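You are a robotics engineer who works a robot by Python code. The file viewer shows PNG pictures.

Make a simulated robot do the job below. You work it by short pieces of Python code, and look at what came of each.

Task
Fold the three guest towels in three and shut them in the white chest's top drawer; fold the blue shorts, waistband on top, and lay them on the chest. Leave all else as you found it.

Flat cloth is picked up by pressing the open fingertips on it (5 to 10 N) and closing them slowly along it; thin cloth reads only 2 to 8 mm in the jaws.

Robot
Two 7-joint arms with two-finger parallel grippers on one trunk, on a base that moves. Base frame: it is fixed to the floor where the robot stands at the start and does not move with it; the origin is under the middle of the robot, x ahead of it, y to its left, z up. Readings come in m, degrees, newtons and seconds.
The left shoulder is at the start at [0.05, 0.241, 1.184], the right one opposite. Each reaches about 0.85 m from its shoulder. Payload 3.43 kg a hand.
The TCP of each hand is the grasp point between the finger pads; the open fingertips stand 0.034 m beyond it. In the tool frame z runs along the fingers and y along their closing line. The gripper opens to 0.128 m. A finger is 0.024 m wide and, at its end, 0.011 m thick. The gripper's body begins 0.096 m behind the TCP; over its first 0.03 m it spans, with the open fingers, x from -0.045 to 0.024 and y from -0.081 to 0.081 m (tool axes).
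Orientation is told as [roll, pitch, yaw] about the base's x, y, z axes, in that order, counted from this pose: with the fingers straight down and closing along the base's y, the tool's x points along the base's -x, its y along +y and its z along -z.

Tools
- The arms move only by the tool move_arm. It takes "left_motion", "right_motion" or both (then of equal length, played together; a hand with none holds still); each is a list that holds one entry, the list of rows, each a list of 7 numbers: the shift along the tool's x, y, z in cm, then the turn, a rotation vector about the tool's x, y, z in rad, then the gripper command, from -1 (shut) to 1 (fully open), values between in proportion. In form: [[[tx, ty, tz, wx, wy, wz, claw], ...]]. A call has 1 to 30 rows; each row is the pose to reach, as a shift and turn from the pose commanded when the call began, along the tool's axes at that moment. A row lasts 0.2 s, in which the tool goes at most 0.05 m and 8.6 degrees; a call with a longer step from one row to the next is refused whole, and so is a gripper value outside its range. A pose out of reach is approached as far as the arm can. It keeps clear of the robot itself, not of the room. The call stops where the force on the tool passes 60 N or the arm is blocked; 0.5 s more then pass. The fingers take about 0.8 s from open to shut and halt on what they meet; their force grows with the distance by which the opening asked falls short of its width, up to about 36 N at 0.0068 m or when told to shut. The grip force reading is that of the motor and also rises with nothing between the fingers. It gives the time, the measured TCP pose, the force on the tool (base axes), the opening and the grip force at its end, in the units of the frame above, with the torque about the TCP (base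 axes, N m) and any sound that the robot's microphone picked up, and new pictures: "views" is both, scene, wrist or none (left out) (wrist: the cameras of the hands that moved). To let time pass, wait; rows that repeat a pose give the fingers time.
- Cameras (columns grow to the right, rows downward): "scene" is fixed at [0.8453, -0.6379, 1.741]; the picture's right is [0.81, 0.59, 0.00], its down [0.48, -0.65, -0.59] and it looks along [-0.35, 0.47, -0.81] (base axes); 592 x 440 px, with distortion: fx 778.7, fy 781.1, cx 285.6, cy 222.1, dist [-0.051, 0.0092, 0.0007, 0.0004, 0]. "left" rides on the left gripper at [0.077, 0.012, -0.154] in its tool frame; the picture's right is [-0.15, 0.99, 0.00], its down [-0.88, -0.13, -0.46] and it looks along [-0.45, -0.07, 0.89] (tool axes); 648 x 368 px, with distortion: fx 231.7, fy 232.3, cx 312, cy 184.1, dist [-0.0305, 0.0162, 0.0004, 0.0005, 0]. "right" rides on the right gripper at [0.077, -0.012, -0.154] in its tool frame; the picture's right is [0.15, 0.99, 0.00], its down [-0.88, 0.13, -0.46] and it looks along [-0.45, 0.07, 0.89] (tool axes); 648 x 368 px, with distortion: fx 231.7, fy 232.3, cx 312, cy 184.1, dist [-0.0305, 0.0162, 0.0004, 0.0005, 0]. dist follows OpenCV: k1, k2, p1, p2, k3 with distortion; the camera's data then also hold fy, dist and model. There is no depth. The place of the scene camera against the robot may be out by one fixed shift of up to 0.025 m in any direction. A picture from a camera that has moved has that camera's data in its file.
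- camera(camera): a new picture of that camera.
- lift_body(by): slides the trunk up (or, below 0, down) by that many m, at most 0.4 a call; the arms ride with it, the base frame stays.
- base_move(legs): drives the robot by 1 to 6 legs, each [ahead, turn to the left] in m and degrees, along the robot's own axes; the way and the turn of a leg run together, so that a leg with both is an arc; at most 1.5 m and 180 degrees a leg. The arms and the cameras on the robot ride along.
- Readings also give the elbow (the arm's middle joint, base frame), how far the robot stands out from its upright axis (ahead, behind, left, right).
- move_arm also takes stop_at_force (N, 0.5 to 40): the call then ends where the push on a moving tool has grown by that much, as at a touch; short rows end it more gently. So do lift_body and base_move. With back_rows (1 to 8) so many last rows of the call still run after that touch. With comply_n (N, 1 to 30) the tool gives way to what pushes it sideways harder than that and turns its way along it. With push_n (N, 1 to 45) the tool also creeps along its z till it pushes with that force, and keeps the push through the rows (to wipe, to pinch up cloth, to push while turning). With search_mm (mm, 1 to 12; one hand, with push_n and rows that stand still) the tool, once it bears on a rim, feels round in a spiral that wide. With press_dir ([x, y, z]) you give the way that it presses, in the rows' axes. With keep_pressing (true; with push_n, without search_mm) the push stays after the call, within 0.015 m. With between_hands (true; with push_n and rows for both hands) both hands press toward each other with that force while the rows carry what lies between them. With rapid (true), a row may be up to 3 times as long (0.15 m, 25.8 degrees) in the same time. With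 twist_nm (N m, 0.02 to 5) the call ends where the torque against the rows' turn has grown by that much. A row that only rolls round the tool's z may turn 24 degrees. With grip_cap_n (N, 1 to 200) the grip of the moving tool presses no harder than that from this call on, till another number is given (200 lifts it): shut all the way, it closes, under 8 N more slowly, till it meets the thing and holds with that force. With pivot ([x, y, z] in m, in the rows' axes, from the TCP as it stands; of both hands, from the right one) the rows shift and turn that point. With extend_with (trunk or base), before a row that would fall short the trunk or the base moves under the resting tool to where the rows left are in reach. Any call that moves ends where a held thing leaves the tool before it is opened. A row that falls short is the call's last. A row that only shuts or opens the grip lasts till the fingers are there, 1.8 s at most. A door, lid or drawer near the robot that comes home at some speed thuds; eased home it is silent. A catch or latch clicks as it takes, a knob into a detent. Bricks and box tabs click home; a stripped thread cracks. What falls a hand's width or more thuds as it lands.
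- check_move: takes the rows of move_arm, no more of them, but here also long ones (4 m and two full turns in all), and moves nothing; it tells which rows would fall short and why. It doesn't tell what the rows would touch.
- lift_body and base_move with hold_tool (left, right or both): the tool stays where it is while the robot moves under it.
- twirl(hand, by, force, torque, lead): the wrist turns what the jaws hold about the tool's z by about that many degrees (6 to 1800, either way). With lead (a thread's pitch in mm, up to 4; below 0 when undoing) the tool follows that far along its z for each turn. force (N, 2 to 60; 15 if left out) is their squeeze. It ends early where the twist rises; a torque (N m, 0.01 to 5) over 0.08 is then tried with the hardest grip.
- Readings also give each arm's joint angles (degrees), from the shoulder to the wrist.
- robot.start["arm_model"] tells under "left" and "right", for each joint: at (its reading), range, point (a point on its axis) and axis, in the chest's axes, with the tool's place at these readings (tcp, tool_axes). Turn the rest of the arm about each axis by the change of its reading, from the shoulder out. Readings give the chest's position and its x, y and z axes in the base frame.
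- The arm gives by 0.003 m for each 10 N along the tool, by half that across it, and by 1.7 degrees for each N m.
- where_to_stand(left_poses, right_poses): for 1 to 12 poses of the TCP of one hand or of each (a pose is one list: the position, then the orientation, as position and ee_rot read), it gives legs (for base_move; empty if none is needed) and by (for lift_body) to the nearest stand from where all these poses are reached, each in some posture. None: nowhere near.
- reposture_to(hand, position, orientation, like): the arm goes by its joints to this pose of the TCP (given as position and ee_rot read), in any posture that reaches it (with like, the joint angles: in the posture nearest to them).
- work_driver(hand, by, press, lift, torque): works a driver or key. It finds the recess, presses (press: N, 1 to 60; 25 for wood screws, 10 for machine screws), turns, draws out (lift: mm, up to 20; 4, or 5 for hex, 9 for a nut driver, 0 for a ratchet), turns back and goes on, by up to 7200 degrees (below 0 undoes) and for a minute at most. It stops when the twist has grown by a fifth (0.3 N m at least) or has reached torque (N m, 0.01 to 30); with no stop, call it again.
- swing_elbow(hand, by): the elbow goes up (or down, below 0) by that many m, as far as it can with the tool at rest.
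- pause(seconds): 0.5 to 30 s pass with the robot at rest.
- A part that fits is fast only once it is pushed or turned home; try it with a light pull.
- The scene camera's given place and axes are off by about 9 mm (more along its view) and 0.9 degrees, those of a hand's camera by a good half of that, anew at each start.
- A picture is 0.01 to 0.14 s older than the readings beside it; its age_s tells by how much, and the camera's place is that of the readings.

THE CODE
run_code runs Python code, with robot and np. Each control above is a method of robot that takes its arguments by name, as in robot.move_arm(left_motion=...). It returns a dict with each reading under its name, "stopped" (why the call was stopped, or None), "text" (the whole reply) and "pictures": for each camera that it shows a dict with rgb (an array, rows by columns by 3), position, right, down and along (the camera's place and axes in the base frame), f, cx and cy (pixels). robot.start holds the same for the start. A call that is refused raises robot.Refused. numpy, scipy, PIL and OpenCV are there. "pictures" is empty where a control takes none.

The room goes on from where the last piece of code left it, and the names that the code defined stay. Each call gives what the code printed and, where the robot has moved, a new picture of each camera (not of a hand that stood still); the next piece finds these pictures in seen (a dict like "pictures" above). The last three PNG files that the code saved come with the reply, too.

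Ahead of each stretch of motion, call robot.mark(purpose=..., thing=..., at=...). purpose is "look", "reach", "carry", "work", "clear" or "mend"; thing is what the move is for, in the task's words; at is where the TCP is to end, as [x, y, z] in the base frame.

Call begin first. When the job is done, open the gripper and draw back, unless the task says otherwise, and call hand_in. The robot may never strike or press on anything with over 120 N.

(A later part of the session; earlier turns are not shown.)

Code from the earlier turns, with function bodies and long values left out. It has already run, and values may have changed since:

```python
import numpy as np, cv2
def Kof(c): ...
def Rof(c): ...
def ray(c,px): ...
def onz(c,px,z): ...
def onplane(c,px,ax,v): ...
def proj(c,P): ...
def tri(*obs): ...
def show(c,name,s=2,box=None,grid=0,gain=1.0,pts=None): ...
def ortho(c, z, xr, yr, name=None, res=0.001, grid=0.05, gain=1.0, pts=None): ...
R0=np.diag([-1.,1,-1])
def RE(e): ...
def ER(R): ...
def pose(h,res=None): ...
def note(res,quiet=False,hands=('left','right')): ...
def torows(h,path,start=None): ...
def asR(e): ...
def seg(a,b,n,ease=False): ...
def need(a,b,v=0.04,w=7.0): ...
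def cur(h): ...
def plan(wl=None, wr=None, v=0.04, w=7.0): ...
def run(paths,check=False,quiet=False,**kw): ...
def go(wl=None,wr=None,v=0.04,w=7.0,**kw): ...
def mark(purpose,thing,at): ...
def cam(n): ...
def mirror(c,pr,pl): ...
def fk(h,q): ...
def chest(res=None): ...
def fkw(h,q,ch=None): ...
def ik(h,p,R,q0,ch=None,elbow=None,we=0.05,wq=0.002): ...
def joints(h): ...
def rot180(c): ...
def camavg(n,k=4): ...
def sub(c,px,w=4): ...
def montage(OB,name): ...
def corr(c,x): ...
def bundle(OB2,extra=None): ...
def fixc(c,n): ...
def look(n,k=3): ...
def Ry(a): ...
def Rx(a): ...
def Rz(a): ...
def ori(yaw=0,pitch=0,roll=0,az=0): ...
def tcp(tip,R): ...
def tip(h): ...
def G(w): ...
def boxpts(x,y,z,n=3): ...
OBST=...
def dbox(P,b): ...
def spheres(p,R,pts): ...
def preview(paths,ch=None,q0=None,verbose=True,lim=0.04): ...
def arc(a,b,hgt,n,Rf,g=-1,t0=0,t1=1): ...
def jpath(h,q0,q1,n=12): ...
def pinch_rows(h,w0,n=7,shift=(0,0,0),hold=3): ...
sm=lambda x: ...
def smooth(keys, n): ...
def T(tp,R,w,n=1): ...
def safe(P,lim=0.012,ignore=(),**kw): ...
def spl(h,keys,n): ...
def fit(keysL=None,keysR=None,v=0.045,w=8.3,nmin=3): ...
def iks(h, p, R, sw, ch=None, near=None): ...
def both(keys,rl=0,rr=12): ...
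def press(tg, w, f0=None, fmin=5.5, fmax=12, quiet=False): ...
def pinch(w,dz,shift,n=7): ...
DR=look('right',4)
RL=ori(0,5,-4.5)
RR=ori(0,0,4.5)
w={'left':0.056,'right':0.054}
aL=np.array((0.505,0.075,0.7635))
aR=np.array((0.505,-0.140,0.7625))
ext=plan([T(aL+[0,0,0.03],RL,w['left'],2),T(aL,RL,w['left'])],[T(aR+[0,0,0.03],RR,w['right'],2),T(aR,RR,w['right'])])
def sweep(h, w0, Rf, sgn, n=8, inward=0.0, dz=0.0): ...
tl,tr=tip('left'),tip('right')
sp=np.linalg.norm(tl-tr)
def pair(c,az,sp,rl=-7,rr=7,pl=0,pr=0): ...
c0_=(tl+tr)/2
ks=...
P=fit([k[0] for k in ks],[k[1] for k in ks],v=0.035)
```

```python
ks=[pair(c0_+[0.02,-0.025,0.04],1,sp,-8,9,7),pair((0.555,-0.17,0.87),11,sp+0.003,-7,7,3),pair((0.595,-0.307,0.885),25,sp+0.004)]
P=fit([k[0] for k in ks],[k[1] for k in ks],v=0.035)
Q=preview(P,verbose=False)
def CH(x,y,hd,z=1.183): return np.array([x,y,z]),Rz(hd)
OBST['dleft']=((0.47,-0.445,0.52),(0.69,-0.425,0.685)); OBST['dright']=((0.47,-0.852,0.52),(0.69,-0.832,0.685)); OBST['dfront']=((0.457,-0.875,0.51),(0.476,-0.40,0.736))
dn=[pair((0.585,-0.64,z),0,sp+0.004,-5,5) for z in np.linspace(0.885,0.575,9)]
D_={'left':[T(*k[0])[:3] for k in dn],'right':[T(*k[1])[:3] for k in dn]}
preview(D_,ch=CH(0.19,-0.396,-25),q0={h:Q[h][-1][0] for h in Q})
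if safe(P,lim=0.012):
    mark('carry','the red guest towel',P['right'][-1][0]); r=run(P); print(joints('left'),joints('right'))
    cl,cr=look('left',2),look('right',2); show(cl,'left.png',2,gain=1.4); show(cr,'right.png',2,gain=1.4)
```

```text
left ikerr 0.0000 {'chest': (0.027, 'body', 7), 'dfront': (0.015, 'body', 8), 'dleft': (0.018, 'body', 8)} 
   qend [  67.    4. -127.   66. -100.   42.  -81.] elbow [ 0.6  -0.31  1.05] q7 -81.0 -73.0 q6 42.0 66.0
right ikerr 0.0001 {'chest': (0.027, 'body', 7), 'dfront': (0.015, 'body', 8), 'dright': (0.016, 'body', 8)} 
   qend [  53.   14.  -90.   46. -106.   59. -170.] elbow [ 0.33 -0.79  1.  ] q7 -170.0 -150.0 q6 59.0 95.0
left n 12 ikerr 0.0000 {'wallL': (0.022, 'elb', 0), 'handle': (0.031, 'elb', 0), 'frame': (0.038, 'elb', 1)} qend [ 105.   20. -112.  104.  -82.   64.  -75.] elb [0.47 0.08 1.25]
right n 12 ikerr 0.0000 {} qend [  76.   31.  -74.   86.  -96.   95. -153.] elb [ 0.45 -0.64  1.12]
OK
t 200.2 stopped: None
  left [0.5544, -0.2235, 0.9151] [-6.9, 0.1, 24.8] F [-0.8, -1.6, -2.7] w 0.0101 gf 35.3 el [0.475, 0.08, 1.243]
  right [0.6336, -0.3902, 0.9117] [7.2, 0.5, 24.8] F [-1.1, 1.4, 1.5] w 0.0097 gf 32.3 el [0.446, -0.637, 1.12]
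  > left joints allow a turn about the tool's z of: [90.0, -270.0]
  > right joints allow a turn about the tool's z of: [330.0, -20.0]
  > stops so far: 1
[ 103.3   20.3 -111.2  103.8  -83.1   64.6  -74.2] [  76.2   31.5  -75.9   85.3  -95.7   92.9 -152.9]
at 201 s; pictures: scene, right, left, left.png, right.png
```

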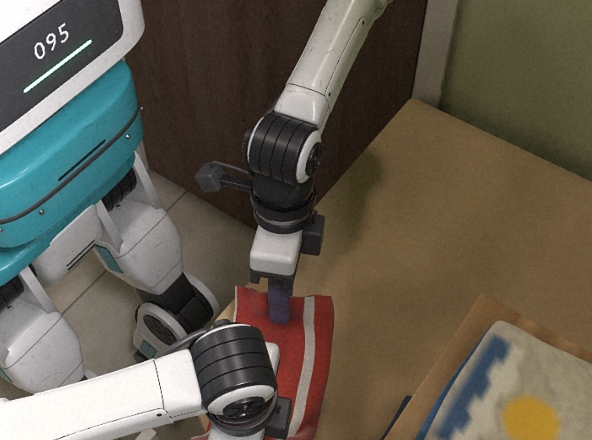

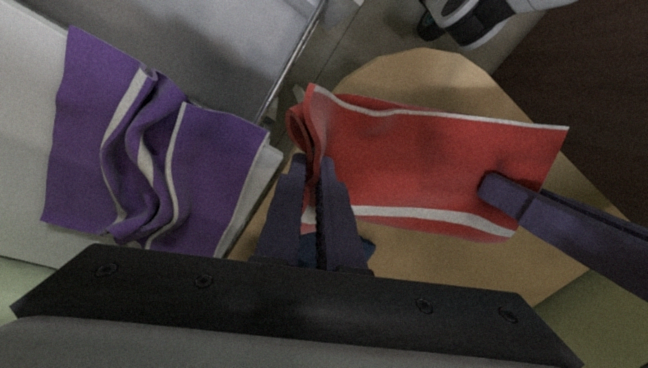

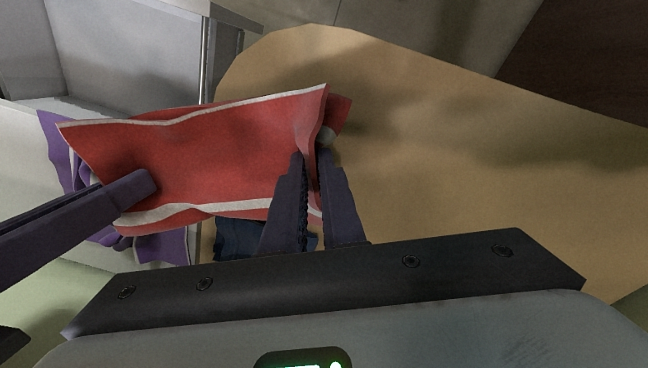

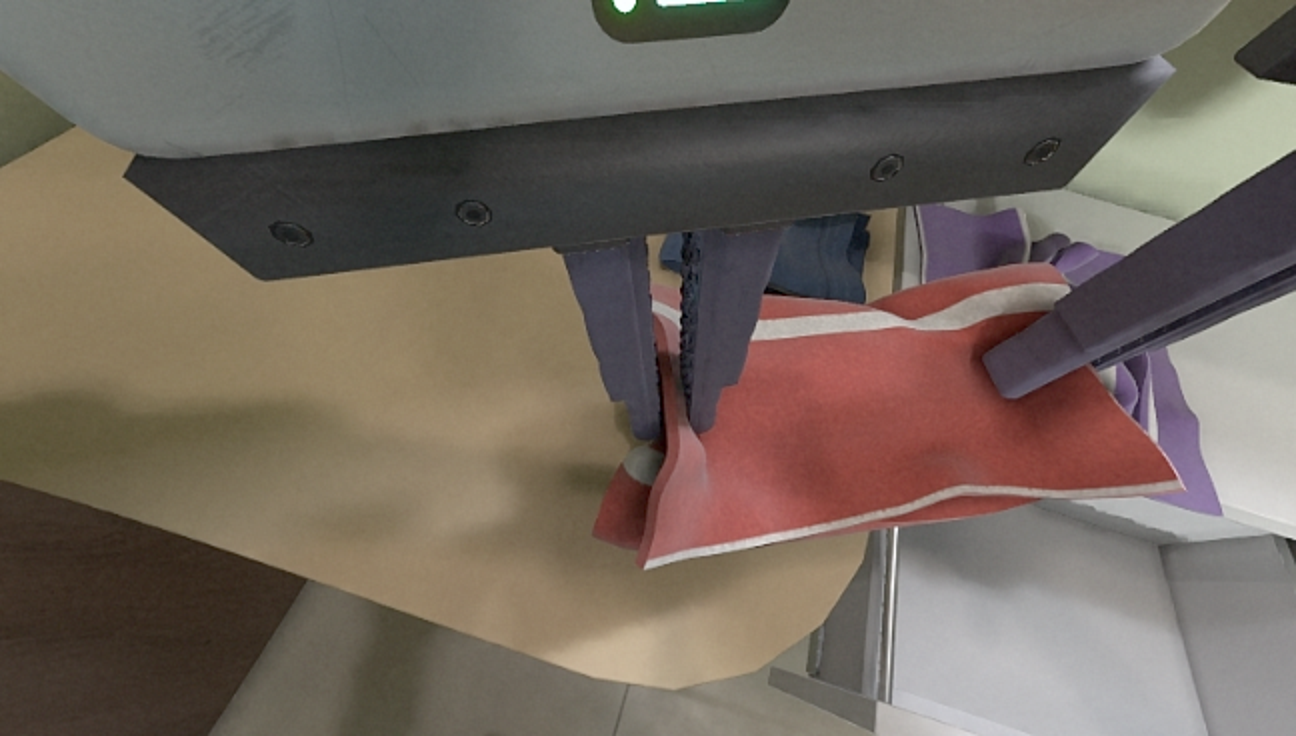

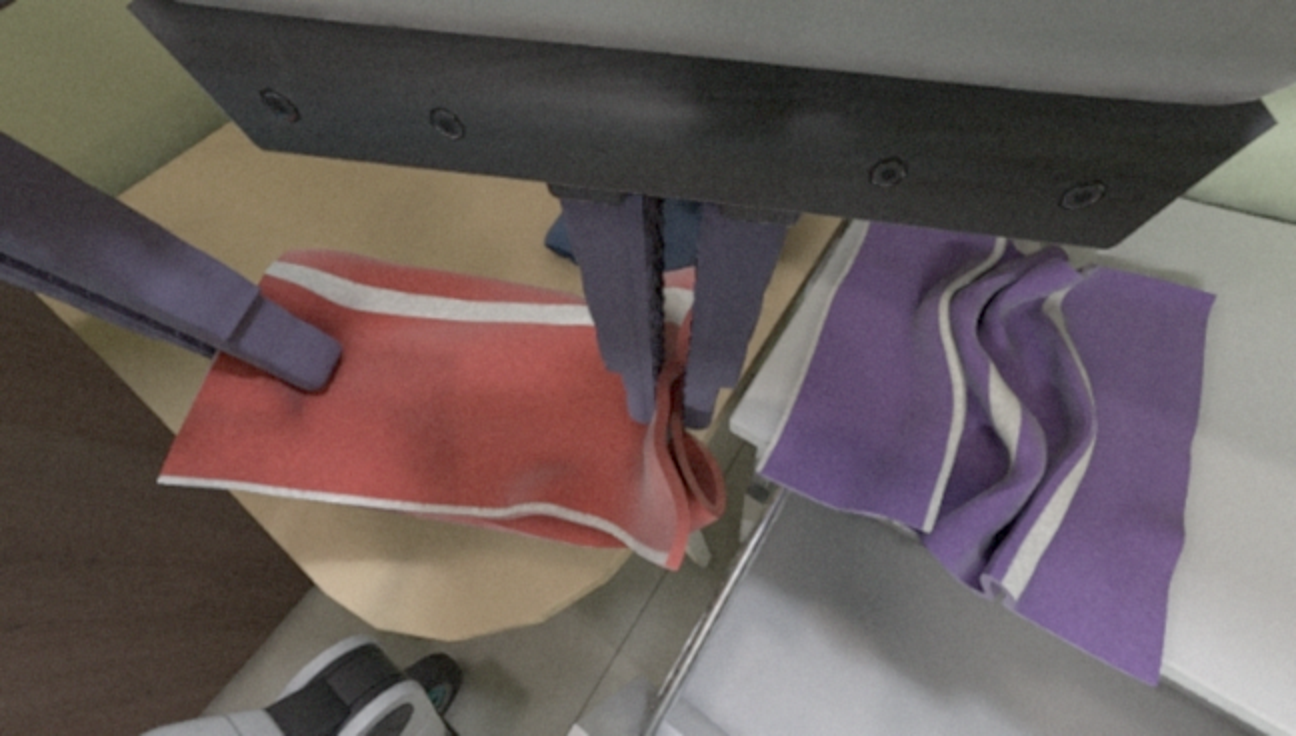

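```python
mark('carry','the red guest towel',(0.585,-0.73,0.915))
r=note(robot.base_move(legs=[[0.03,-80],[0.13,0],[0.03,58]])); print(r['robot x, y, heading'],tip('left'),tip('right'))
cl,cr=look('left',2),look('right',3); show(cl,'left.png',2,grid=20,gain=1.3); show(cr,'right.png',2,grid=20,gain=1.3)
```

```text
t 214.9 stopped: None
  left [0.5943, -0.5533, 0.9147] [-7.0, 0.1, 2.7] F [0.5, -1.7, -0.6] w 0.009 gf 32.1 el [0.634, -0.241, 1.242]
  right [0.6045, -0.738, 0.911] [7.3, 0.5, 2.8] F [-0.1, 2.3, -0.2] w 0.0094 gf 31.6 el [0.338, -0.897, 1.12]
  > stops so far: 1
[0.1915, -0.4213, -22.5] [ 0.5944 -0.5574  0.881 ] [ 0.604  -0.7337  0.8773]
at 215 s; pictures: scene, right, left, left.png, right.png
```

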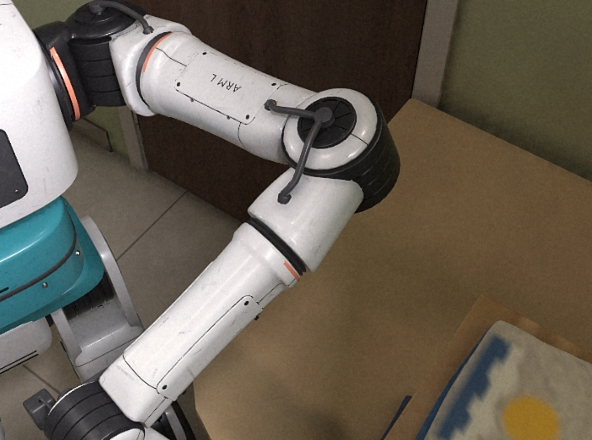

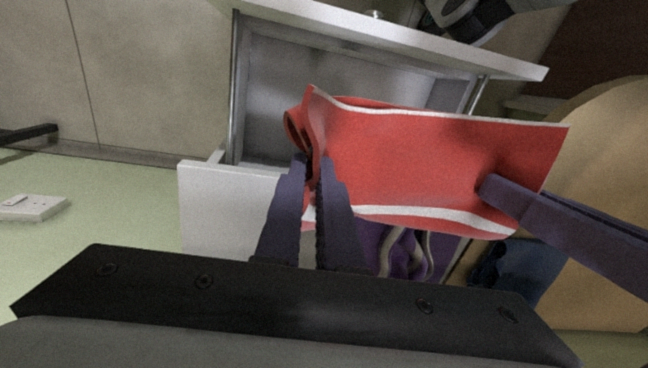

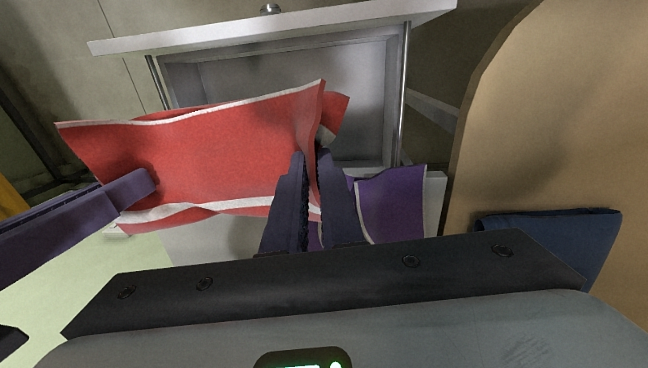

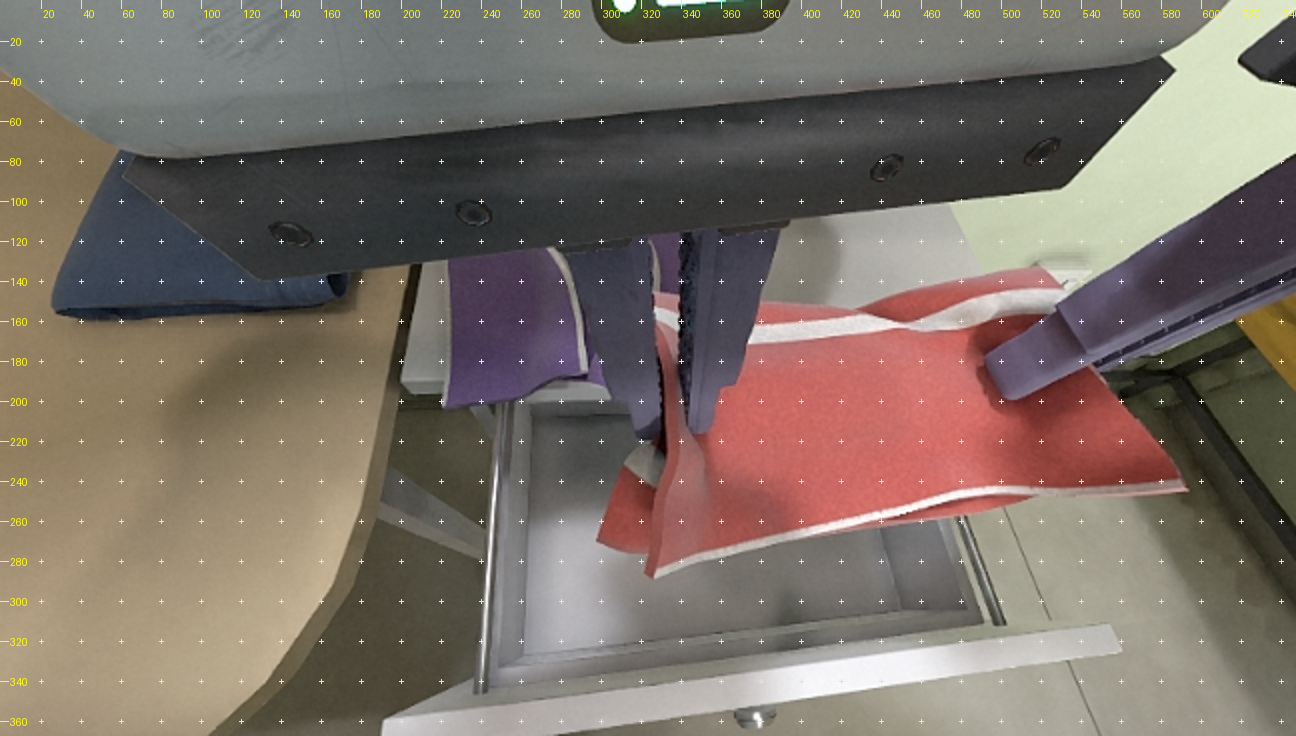

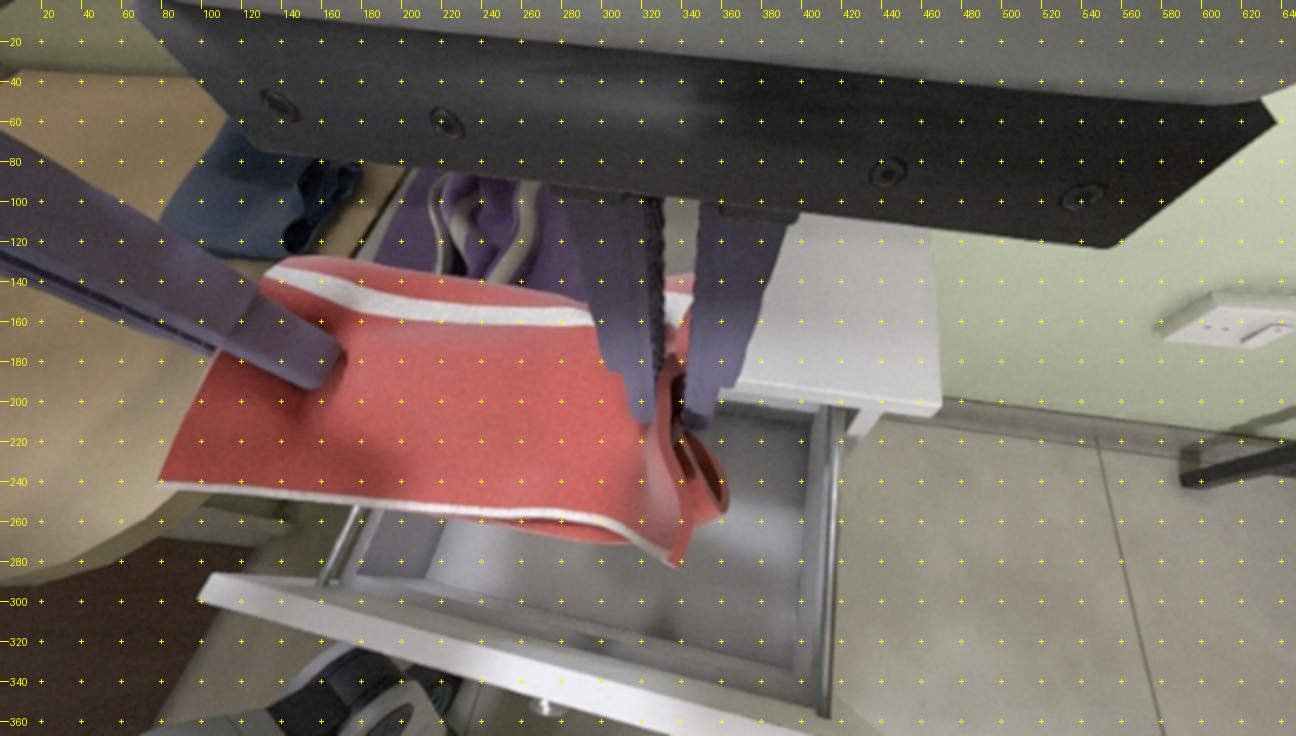

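```python
print('rail L front',tri((cl,(240,345)),(cr,(160,291))))
print('rail R front',tri((cl,(499,311)),(cr,(411,357))))
print('floor FL',tri((cl,(261,326)),(cr,(213,289))))
print('floor FR',tri((cl,(449,304)),(cr,(395,333))))
print('side top FR',tri((cl,(482,304)),(cr,(404,350))), 'side top FL',tri((cl,(248,333)),(cr,(176,287))))
print('panel TL',tri((cl,(191,360)),(cr,(106,286))))
print('floor BR',tri((DR,(442,173)),(cr,(403,210))))
```

```text
rail L front (array([ 0.4808, -0.4396,  0.6773]), [0.0006, 0.0006])
rail R front (array([ 0.4801, -0.8368,  0.675 ]), [0.0003, 0.0003])
floor FL (array([ 0.4929, -0.4441,  0.5419]), [0.0, 0.0])
floor FR (array([ 0.4927, -0.83  ,  0.5452]), [0.0011, 0.0011])
side top FR (array([ 0.4869, -0.8311,  0.6489]), [0.0038, 0.0038]) side top FL (array([ 0.4906, -0.4438,  0.6516]), [0.0007, 0.0007])
panel TL (array([ 0.4779, -0.4018,  0.7341]), [0.0002, 0.0002])
floor BR (array([ 0.7177, -0.8259,  0.5743]), [0.0078, 0.0078])
at 215 s; pictures: none, as the robot has not moved
```

```python
OBST['dleft']=((0.47,-0.445,0.52),(0.69,-0.425,0.683)); OBST['dright']=((0.47,-0.852,0.52),(0.69,-0.831,0.683)); OBST['dfront']=((0.457,-0.875,0.51),(0.478,-0.40,0.735))
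sp=0.177
ks=[pair((0.578,-0.637,0.80),0,sp,-6,6),pair((0.582,-0.637,0.68),0,sp,-5,5),pair((0.588,-0.637,0.566),0,sp,-5,5)]
P=fit([k[0] for k in ks],[k[1] for k in ks],v=0.03)
if safe(P,lim=0.009):
    mark('carry','the red guest towel',P['right'][-1][0]); r=run(P); print(joints('left'),joints('right'))
    cl,cr=look('left',2),look('right',2); show(cl,'left.png',2,gain=1.4); show(cr,'right.png',2,gain=1.4)
```

```text
left n 14 ikerr 0.0000 {'chest': (0.024, 'body', 13), 'dfront': (0.008, 'body', 13), 'dleft': (0.012, 'body', 13)} qend [  66.    5. -127.   67. -102.   41.  -83.] elb [ 0.59 -0.31  1.04]
right n 14 ikerr 0.0000 {'chest': (0.024, 'body', 13), 'dfront': (0.008, 'body', 13), 'dright': (0.014, 'body', 13)} qend [  50.   16.  -87.   51. -111.   59. -165.] elb [ 0.34 -0.81  0.99]
NOT OK
at 215 s; pictures: scene
```

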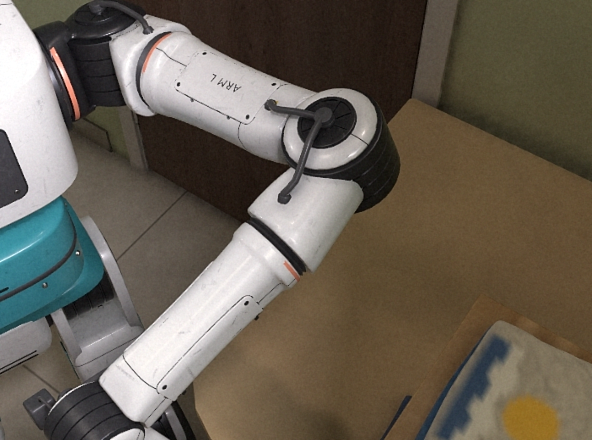

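```python
import inspect
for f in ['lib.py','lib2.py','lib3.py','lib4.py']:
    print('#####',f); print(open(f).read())
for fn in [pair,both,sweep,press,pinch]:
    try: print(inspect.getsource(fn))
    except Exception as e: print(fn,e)
print(tip('left'),tip('right'))
```

```text
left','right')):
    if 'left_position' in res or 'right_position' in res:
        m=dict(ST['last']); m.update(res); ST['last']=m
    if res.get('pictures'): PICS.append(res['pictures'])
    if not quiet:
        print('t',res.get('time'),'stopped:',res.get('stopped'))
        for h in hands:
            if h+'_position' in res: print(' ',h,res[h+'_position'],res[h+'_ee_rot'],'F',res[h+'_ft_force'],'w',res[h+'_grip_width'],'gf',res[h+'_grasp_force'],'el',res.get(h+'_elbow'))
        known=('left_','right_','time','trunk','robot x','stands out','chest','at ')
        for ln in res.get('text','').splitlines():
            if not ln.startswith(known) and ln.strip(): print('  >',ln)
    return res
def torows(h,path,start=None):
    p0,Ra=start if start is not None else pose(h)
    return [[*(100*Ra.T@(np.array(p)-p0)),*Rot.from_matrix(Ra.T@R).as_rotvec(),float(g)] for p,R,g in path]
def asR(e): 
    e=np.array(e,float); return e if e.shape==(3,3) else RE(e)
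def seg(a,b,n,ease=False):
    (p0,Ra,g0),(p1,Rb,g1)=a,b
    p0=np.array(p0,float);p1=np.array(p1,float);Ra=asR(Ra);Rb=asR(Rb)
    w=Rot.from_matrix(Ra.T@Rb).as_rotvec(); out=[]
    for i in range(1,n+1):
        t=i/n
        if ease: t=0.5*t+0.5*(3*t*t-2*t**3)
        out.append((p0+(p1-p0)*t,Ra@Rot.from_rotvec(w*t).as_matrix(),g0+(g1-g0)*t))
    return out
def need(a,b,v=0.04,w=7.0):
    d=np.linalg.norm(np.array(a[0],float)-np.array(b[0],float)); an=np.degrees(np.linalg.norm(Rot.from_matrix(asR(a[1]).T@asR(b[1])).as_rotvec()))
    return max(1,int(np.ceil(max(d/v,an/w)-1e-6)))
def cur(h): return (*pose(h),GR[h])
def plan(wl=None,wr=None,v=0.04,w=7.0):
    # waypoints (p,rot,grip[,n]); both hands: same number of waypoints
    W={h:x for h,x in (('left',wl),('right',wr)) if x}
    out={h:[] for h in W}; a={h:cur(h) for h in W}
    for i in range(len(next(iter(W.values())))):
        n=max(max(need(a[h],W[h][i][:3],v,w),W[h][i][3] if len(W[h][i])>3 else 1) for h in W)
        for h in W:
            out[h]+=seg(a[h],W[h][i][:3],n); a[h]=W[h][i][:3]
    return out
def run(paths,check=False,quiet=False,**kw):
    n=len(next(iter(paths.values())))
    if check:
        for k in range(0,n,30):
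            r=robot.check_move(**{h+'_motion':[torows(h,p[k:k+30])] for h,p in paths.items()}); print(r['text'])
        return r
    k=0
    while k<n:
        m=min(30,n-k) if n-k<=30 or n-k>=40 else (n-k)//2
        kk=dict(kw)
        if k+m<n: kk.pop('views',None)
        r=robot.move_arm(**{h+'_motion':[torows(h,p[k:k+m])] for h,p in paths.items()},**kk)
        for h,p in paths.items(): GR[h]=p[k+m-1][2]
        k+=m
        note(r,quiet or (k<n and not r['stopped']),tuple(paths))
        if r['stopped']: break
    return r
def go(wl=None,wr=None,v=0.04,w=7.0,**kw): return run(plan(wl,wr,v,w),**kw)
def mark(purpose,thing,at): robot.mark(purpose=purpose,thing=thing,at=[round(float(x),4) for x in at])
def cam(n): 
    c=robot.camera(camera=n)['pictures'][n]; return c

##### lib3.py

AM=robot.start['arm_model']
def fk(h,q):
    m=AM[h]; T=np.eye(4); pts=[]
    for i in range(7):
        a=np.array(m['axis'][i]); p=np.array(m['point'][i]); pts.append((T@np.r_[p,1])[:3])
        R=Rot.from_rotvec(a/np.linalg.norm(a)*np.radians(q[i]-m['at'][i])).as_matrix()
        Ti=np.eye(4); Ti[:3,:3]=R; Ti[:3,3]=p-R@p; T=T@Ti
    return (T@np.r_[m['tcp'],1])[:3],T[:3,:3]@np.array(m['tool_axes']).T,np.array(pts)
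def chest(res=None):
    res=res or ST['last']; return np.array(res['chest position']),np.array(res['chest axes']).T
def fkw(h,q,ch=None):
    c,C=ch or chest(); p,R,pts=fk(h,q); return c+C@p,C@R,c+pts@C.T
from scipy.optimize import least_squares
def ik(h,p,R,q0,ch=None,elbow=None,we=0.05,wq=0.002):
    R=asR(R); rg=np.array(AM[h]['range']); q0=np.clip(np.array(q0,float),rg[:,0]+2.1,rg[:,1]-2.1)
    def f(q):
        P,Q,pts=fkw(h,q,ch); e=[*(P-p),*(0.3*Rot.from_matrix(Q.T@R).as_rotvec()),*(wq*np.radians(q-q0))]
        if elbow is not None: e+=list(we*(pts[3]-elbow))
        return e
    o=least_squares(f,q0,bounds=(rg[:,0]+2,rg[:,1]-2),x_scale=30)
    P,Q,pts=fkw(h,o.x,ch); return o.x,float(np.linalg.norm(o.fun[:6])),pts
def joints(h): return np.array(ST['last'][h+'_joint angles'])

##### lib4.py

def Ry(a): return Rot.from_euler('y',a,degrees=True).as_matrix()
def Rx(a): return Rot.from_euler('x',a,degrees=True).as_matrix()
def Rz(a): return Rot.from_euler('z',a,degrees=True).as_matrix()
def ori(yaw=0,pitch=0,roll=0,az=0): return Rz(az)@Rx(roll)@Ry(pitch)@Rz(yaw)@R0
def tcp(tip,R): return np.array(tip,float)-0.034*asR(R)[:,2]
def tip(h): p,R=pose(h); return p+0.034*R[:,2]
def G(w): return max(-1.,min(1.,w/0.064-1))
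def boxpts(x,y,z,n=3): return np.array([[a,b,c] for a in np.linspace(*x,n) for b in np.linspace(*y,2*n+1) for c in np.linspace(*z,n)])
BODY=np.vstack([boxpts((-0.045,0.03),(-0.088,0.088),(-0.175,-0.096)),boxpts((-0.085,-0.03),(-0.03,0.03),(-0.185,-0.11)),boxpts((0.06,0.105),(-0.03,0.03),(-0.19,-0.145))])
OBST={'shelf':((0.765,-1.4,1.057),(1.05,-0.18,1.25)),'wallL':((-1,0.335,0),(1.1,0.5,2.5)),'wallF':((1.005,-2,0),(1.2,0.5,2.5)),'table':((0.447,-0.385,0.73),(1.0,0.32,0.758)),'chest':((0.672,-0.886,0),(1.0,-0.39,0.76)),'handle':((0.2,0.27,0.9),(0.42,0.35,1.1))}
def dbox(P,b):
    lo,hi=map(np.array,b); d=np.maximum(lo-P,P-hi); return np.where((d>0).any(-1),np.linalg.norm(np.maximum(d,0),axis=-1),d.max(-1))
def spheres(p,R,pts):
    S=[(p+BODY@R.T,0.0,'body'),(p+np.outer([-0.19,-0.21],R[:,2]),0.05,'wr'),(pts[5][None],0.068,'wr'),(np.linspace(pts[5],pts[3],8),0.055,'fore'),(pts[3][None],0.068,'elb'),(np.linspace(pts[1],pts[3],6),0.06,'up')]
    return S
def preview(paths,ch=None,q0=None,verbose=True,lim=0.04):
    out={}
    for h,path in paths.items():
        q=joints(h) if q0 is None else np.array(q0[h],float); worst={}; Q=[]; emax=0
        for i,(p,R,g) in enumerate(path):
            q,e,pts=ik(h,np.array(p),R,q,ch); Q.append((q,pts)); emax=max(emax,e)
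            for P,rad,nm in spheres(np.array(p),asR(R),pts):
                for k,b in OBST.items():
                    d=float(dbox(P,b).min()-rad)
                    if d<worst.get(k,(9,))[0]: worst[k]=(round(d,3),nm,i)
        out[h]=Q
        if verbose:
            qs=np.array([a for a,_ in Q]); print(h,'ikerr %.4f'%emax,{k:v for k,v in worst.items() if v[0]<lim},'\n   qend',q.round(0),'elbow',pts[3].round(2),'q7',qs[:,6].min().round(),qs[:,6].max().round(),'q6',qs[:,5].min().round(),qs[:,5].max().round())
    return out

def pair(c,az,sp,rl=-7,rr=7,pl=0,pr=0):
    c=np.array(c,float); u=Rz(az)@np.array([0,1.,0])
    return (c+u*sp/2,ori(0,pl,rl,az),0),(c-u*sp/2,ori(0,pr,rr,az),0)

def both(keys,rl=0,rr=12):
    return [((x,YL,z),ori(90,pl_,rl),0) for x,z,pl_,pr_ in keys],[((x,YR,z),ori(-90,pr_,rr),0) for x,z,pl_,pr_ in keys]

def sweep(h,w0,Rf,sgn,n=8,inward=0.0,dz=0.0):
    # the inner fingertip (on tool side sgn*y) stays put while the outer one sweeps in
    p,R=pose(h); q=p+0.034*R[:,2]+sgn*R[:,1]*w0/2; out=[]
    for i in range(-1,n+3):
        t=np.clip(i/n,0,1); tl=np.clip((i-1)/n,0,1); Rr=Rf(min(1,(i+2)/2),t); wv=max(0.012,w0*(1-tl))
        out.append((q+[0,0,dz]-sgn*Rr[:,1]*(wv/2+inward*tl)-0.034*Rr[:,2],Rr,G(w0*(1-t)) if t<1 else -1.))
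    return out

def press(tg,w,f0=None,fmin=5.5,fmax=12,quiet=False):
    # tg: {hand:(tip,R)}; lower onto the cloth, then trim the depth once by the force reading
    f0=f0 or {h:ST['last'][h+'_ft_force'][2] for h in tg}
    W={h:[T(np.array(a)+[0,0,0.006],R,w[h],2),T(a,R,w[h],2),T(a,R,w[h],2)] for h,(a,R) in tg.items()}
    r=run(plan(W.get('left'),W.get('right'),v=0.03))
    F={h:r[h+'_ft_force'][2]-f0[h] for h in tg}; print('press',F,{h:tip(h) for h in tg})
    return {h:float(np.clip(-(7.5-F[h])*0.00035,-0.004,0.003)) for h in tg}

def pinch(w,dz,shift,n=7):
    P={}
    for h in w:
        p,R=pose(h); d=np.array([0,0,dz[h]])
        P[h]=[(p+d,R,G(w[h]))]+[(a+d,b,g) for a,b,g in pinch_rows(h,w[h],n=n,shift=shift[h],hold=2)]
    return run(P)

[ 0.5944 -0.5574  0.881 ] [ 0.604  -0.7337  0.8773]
at 215 s; pictures: none, as the robot has not moved
```

```python
sp=0.177
ks=[pair((0.582,-0.637,0.80),0,sp,-6,6),pair((0.586,-0.637,0.68),0,sp,-5,5),pair((0.590,-0.637,0.569),0,sp,-5,5)]
P=fit([k[0] for k in ks],[k[1] for k in ks],v=0.03)
if safe(P,lim=0.007):
    mark('carry','red guest towel',P['left'][-1][0])
    r=run(P)
    cl=look('left');cr=look('right')
    show(cl,'l.png',s=2);show(cr,'r.png',s=2)
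```

```text
left n 13 ikerr 0.0000 {'chest': (0.022, 'body', 12), 'dfront': (0.012, 'body', 12), 'dleft': (0.013, 'body', 12)} qend [  67.    5. -127.   67. -102.   42.  -83.] elb [ 0.59 -0.31  1.05]
right n 13 ikerr 0.0000 {'chest': (0.022, 'body', 12), 'dfront': (0.012, 'body', 12), 'dright': (0.015, 'body', 12)} qend [  51.   16.  -87.   51. -111.   60. -165.] elb [ 0.34 -0.81  0.99]
OK
t 218.3 stopped: None
  left [0.59, -0.5453, 0.6026] [-4.9, -0.2, 0.2] F [-1.3, -1.0, 0.0] w 0.009 gf 31.9 el [0.594, -0.309, 1.046]
  right [0.5898, -0.7276, 0.6025] [4.9, 0.1, -0.1] F [0.3, 2.8, 2.6] w 0.0094 gf 31.8 el [0.34, -0.811, 0.992]
  > left joints allow a turn about the tool's z of: [90.0, -290.0]
  > right joints allow a turn about the tool's z of: [350.0, -10.0]
  > stops so far: 1
at 219 s; pictures: scene, right, left, l.png, r.png
```

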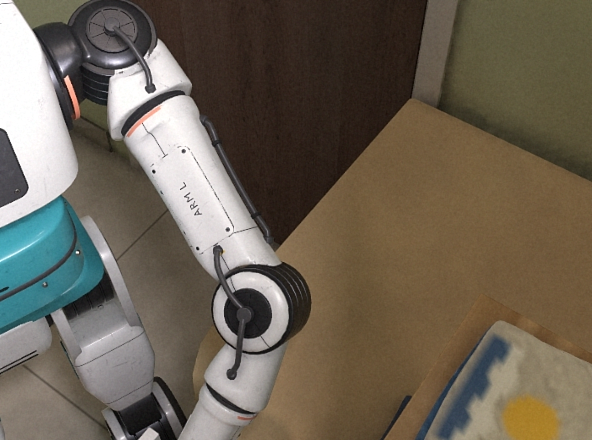

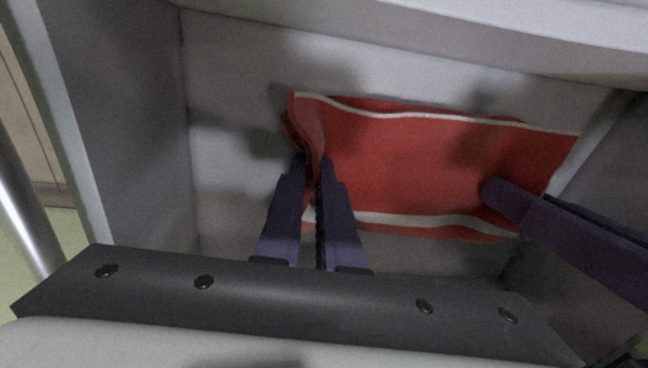

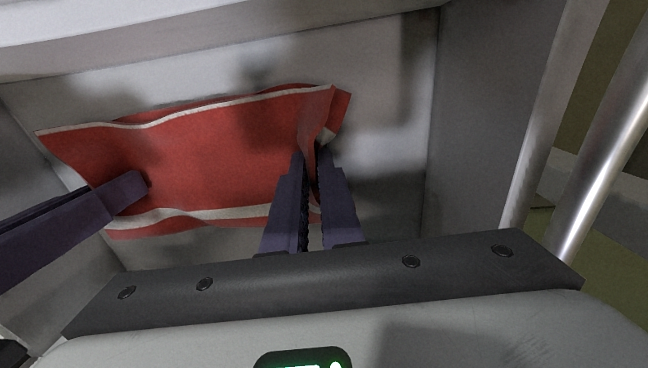

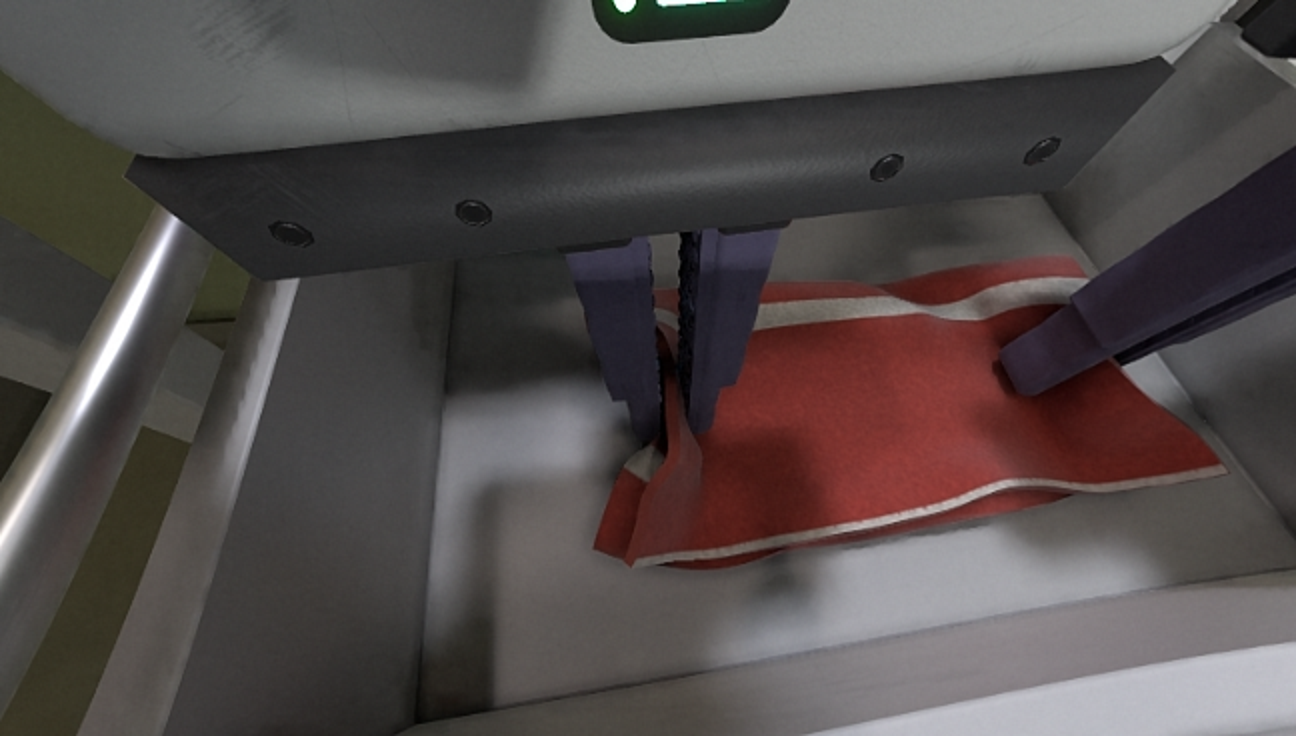

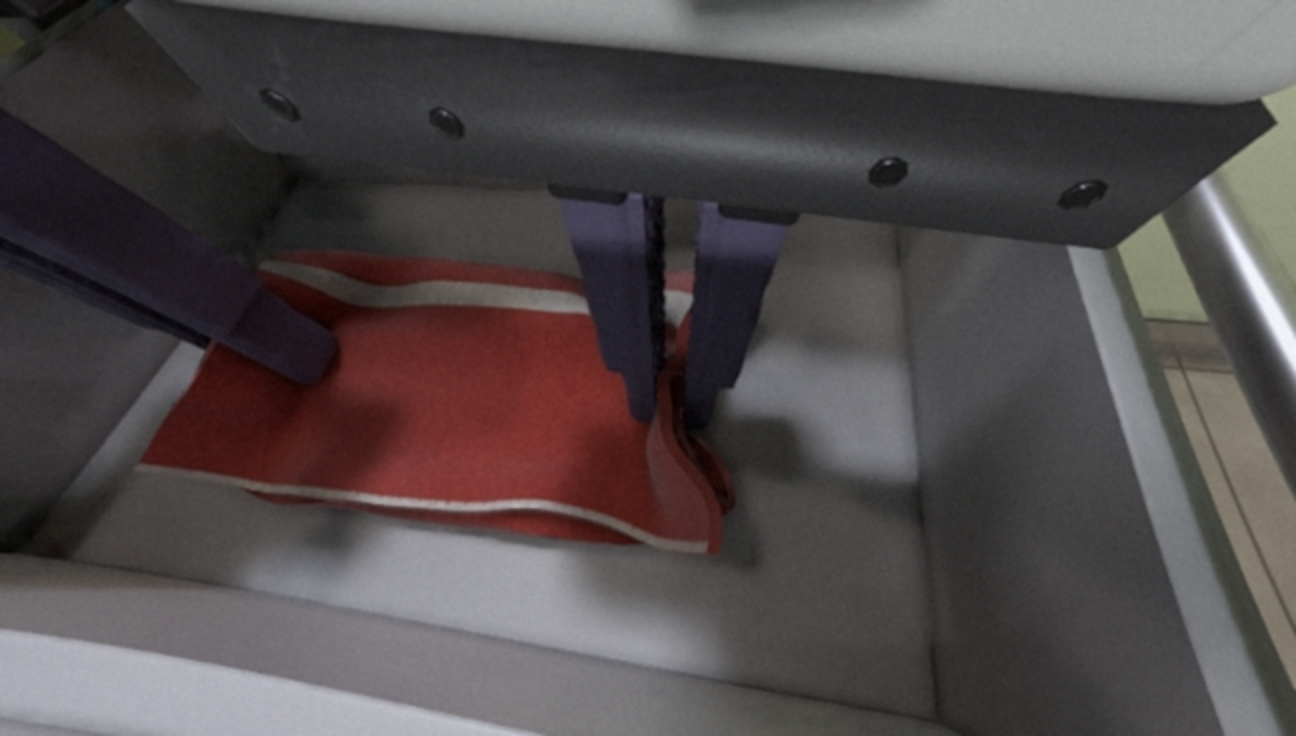

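```python
wl=[T((0.590,-0.536,0.573),ori(0,0,-2),0.035,5),T((0.590,-0.508,0.572),ori(0,0,0),0.035,3),T((0.588,-0.505,0.61),ori(0,0,0),0.035,2)]
wr=[T((0.590,-0.737,0.573),ori(0,0,2),0.035,5),T((0.590,-0.765,0.572),ori(0,0,0),0.035,3),T((0.588,-0.768,0.61),ori(0,0,0),0.035,2)]
P=plan(wl,wr,v=0.03)
if safe(P,lim=0.007):
    mark('clear','red guest towel',P['left'][-1][0])
    r=run(P)
    cl=look('left');cr=look('right')
    show(cl,'l.png',s=2);show(cr,'r.png',s=2)
    ortho(cl,0.555,(0.45,0.8),(-0.87,-0.42),'o.png',res=0.0006,gain=1.3)
```

```text
left n 10 ikerr 0.0000 {'table': (0.038, 'body', 9), 'chest': (0.022, 'body', 0), 'dfront': (0.012, 'body', 0), 'dleft': (0.014, 'body', 0)} qend [  74.   11. -128.   80. -103.   48.  -78.] elb [ 0.62 -0.29  1.08]
right n 10 ikerr 0.0000 {'chest': (0.022, 'body', 3), 'dfront': (0.013, 'body', 0), 'dright': (0.016, 'body', 0)} qend [  55.   23.  -89.   61. -114.   65. -159.] elb [ 0.33 -0.85  1.02]
OK
t 221.1 stopped: None
  left [0.5884, -0.5049, 0.6444] [-0.2, 0.2, -0.1] F [0.5, -1.2, -0.8] w 0.0351 gf 0.0 el [0.616, -0.28, 1.079]
  right [0.588, -0.7691, 0.6442] [0.1, -0.3, 0.2] F [-0.3, 2.7, 0.3] w 0.0347 gf 0.0 el [0.33, -0.848, 1.016]
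  > left joints allow a turn about the tool's z of: [90.0, -290.0]
  > right joints allow a turn about the tool's z of: [350.0, -10.0]
  > stops so far: 1
at 221 s; pictures: scene, right, left, l.png, r.png, o.png
```

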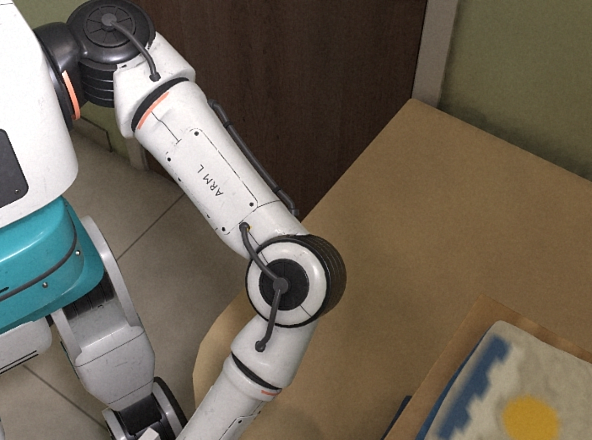

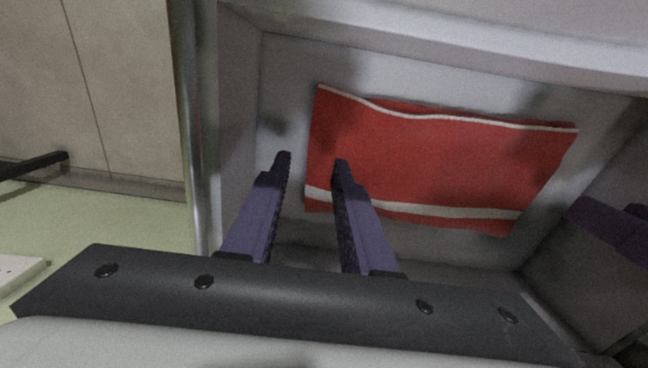

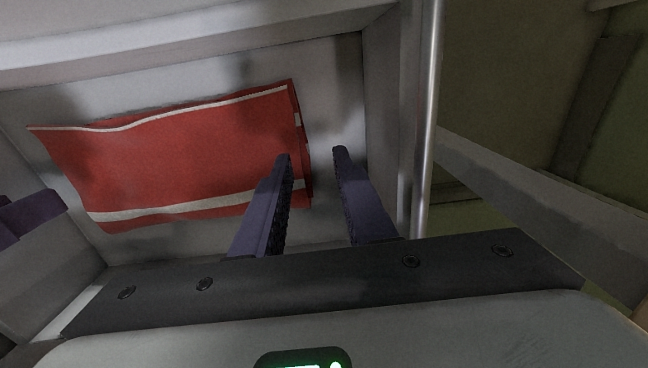

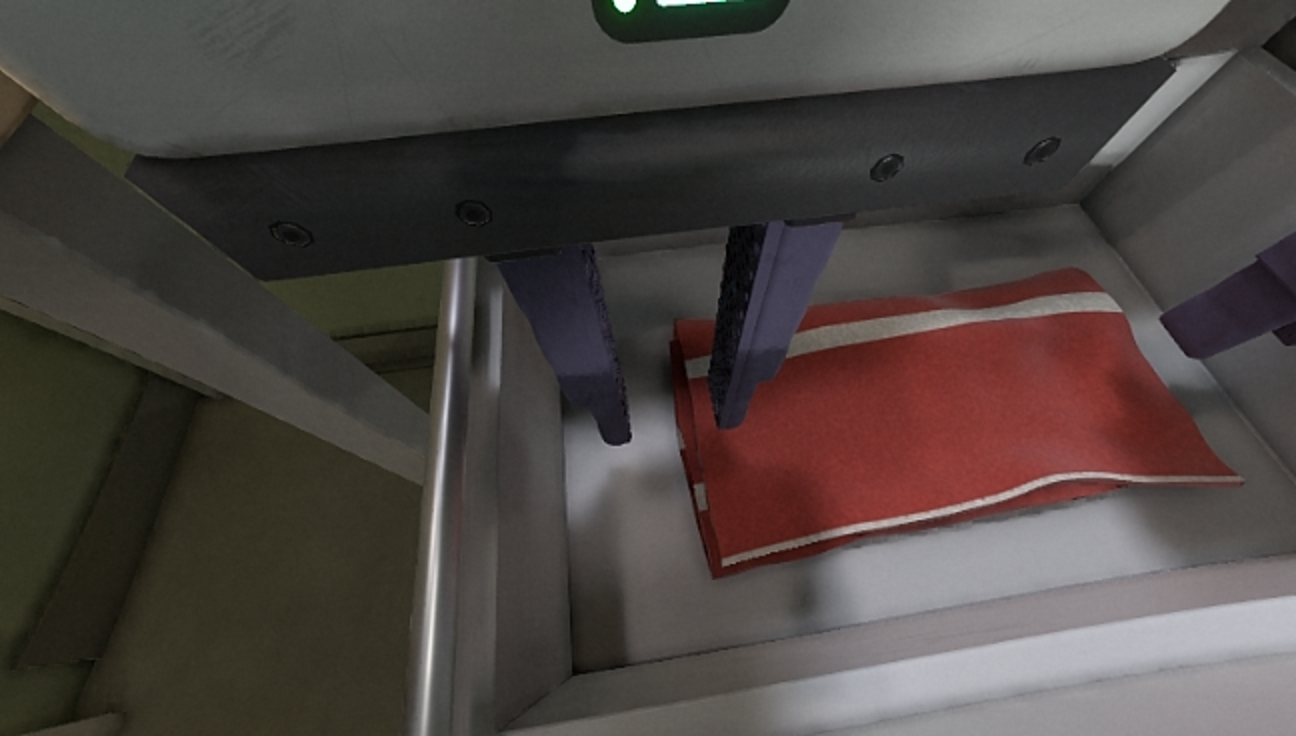

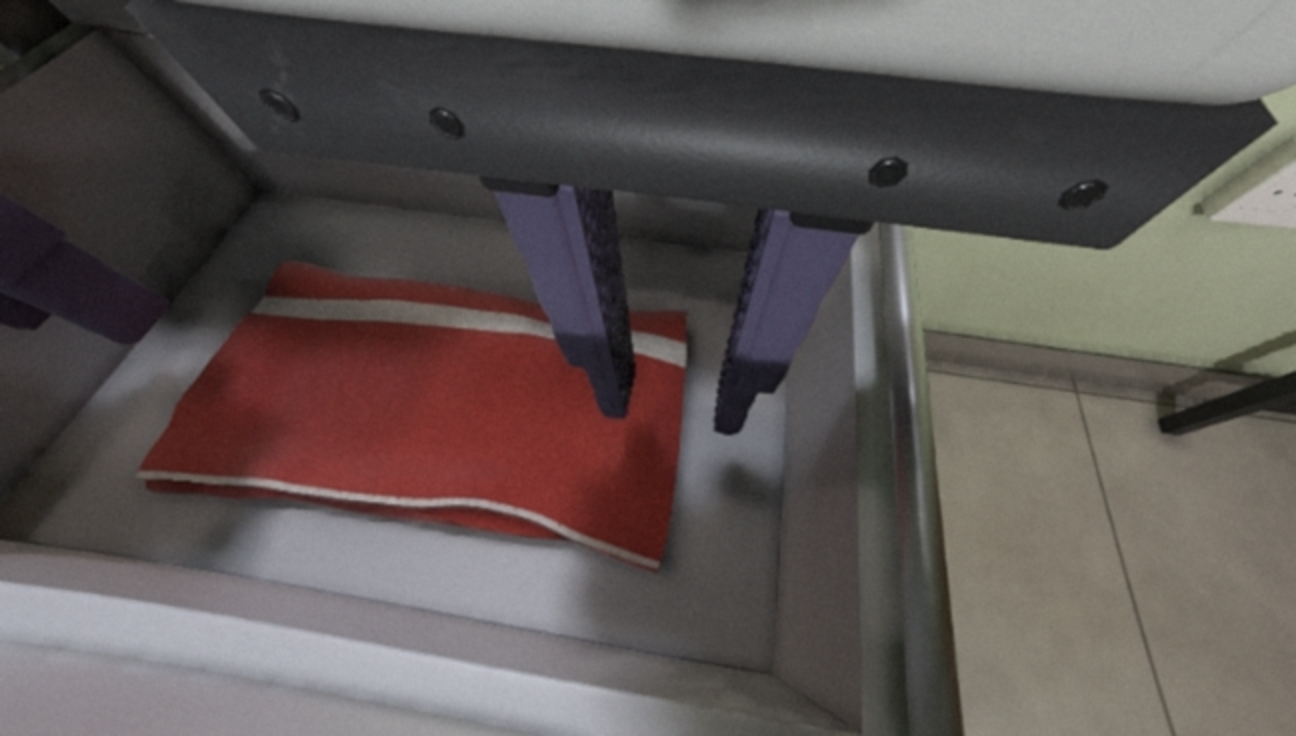

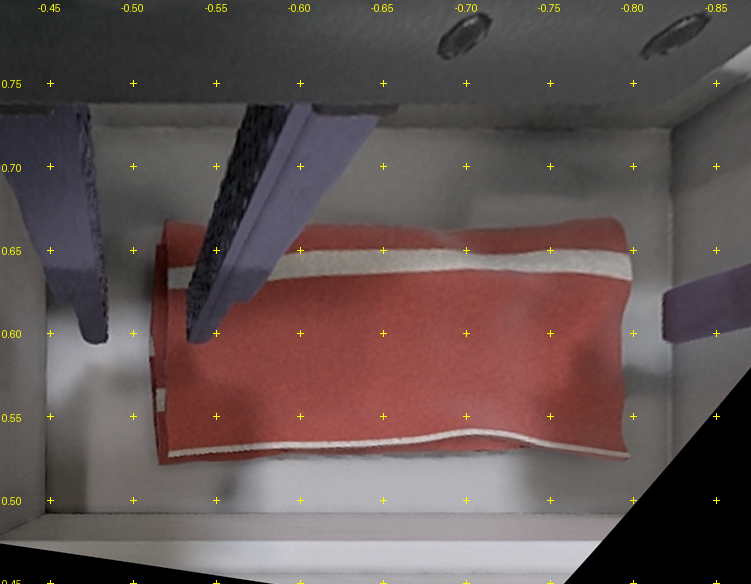

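```python
print('corner FL',tri((cl,(722/2,563/2)),(cr,(139/2,472/2))))
print('corner FR',tri((cl,(1243/2,481/2)),(cr,(658/2,568/2))))
print('back stripe R',tri((cl,(1118/2,302/2)),(cr,(686/2,352/2))))
def reach(h,tp,R,ch,sws=(-60,-40,-20,0,20),near=None):
    out=[]
    for sw in sws:
        s=iks(h,tcp(tp,R),R,sw,ch,near)
        if s is None: continue
        q,pts=s; w=min((float(dbox(S,b).min()-rad),k,nm) for S,rad,nm in spheres(tcp(tp,R),R,pts) for k,b in OBST.items())
        out.append((sw,q.round(0).tolist(),round(w[0],3),w[1],w[2]))
    return out
for hd in (12,):
    ch=CH(0.19,-0.42,hd,1.15)
    for nm,h,tp,R in [('T2','left',(0.695,-0.605,0.765),ori(180,-20)),('T4 y0','right',(0.88,-0.605,0.77),ori(0,-42,0,50)),('T4 y180','right',(0.88,-0.605,0.77),ori(180,-42,0,50)),
        ('farL','left',(0.69,0.05,0.765),ori(90,0,8)),('farR','right',(0.69,-0.15,0.765),ori(-90,0,25)),
        ('drL','left',(0.59,-0.548,0.585),ori(0,0,-5)),('drR','right',(0.59,-0.725,0.585),ori(0,0,5))]:
        print(hd,nm)
        for o in reach(h,tp,R,ch,sws=(-50,-20,10)): print('   ',o)
```

```text
corner FL (array([ 0.5266, -0.5198,  0.5677]), [0.0, 0.0])
corner FR (array([ 0.5242, -0.7729,  0.5741]), [0.0004, 0.0004])
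back stripe R (array([ 0.6271, -0.7701,  0.5793]), [0.0009, 0.0009])
12 T2
12 T4 y0
    (-50, [30.0, 36.0, -13.0, 72.0, -115.0, 66.0, 137.0], 0.018, 'shelf', 'wr')
    (-20, [42.0, 51.0, -45.0, 72.0, -94.0, 49.0, 143.0], 0.018, 'shelf', 'wr')
    (10, [70.0, 57.0, -93.0, 72.0, -66.0, 31.0, 138.0], 0.018, 'shelf', 'wr')
12 T4 y180
    (-50, [30.0, 36.0, -13.0, 72.0, -115.0, 66.0, -42.0], 0.018, 'shelf', 'wr')
    (-20, [42.0, 51.0, -45.0, 72.0, -94.0, 49.0, -37.0], 0.018, 'shelf', 'wr')
    (10, [69.0, 57.0, -92.0, 72.0, -66.0, 32.0, -42.0], 0.018, 'shelf', 'wr')
12 farL
    (-50, [52.0, 26.0, -32.0, 60.0, -147.0, 101.0, -92.0], 0.132, 'table', 'body')
    (-20, [65.0, 35.0, -64.0, 60.0, -121.0, 90.0, -82.0], 0.132, 'table', 'body')
    (10, [83.0, 37.0, -100.0, 60.0, -96.0, 76.0, -77.0], 0.132, 'table', 'body')
12 farR
    (-50, [58.0, -11.0, -55.0, 49.0, -128.0, 74.0, -32.0], 0.021, 'shelf', 'wr')
    (-20, [69.0, -7.0, -80.0, 49.0, -103.0, 62.0, -26.0], 0.021, 'shelf', 'wr')
    (10, [81.0, -7.0, -106.0, 49.0, -76.0, 50.0, -26.0], 0.021, 'shelf', 'wr')
12 drL
12 drR
    (-50, [-10.0, 28.0, 5.0, 97.0, -147.0, 88.0, -170.0], 0.022, 'chest', 'body')
    (-20, [-7.0, 50.0, -17.0, 97.0, -130.0, 73.0, -152.0], 0.022, 'chest', 'body')
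    (10, [20.0, 67.0, -60.0, 97.0, -117.0, 54.0, -139.0], 0.022, 'chest', 'body')
at 221 s; pictures: none, as the robot has not moved
```

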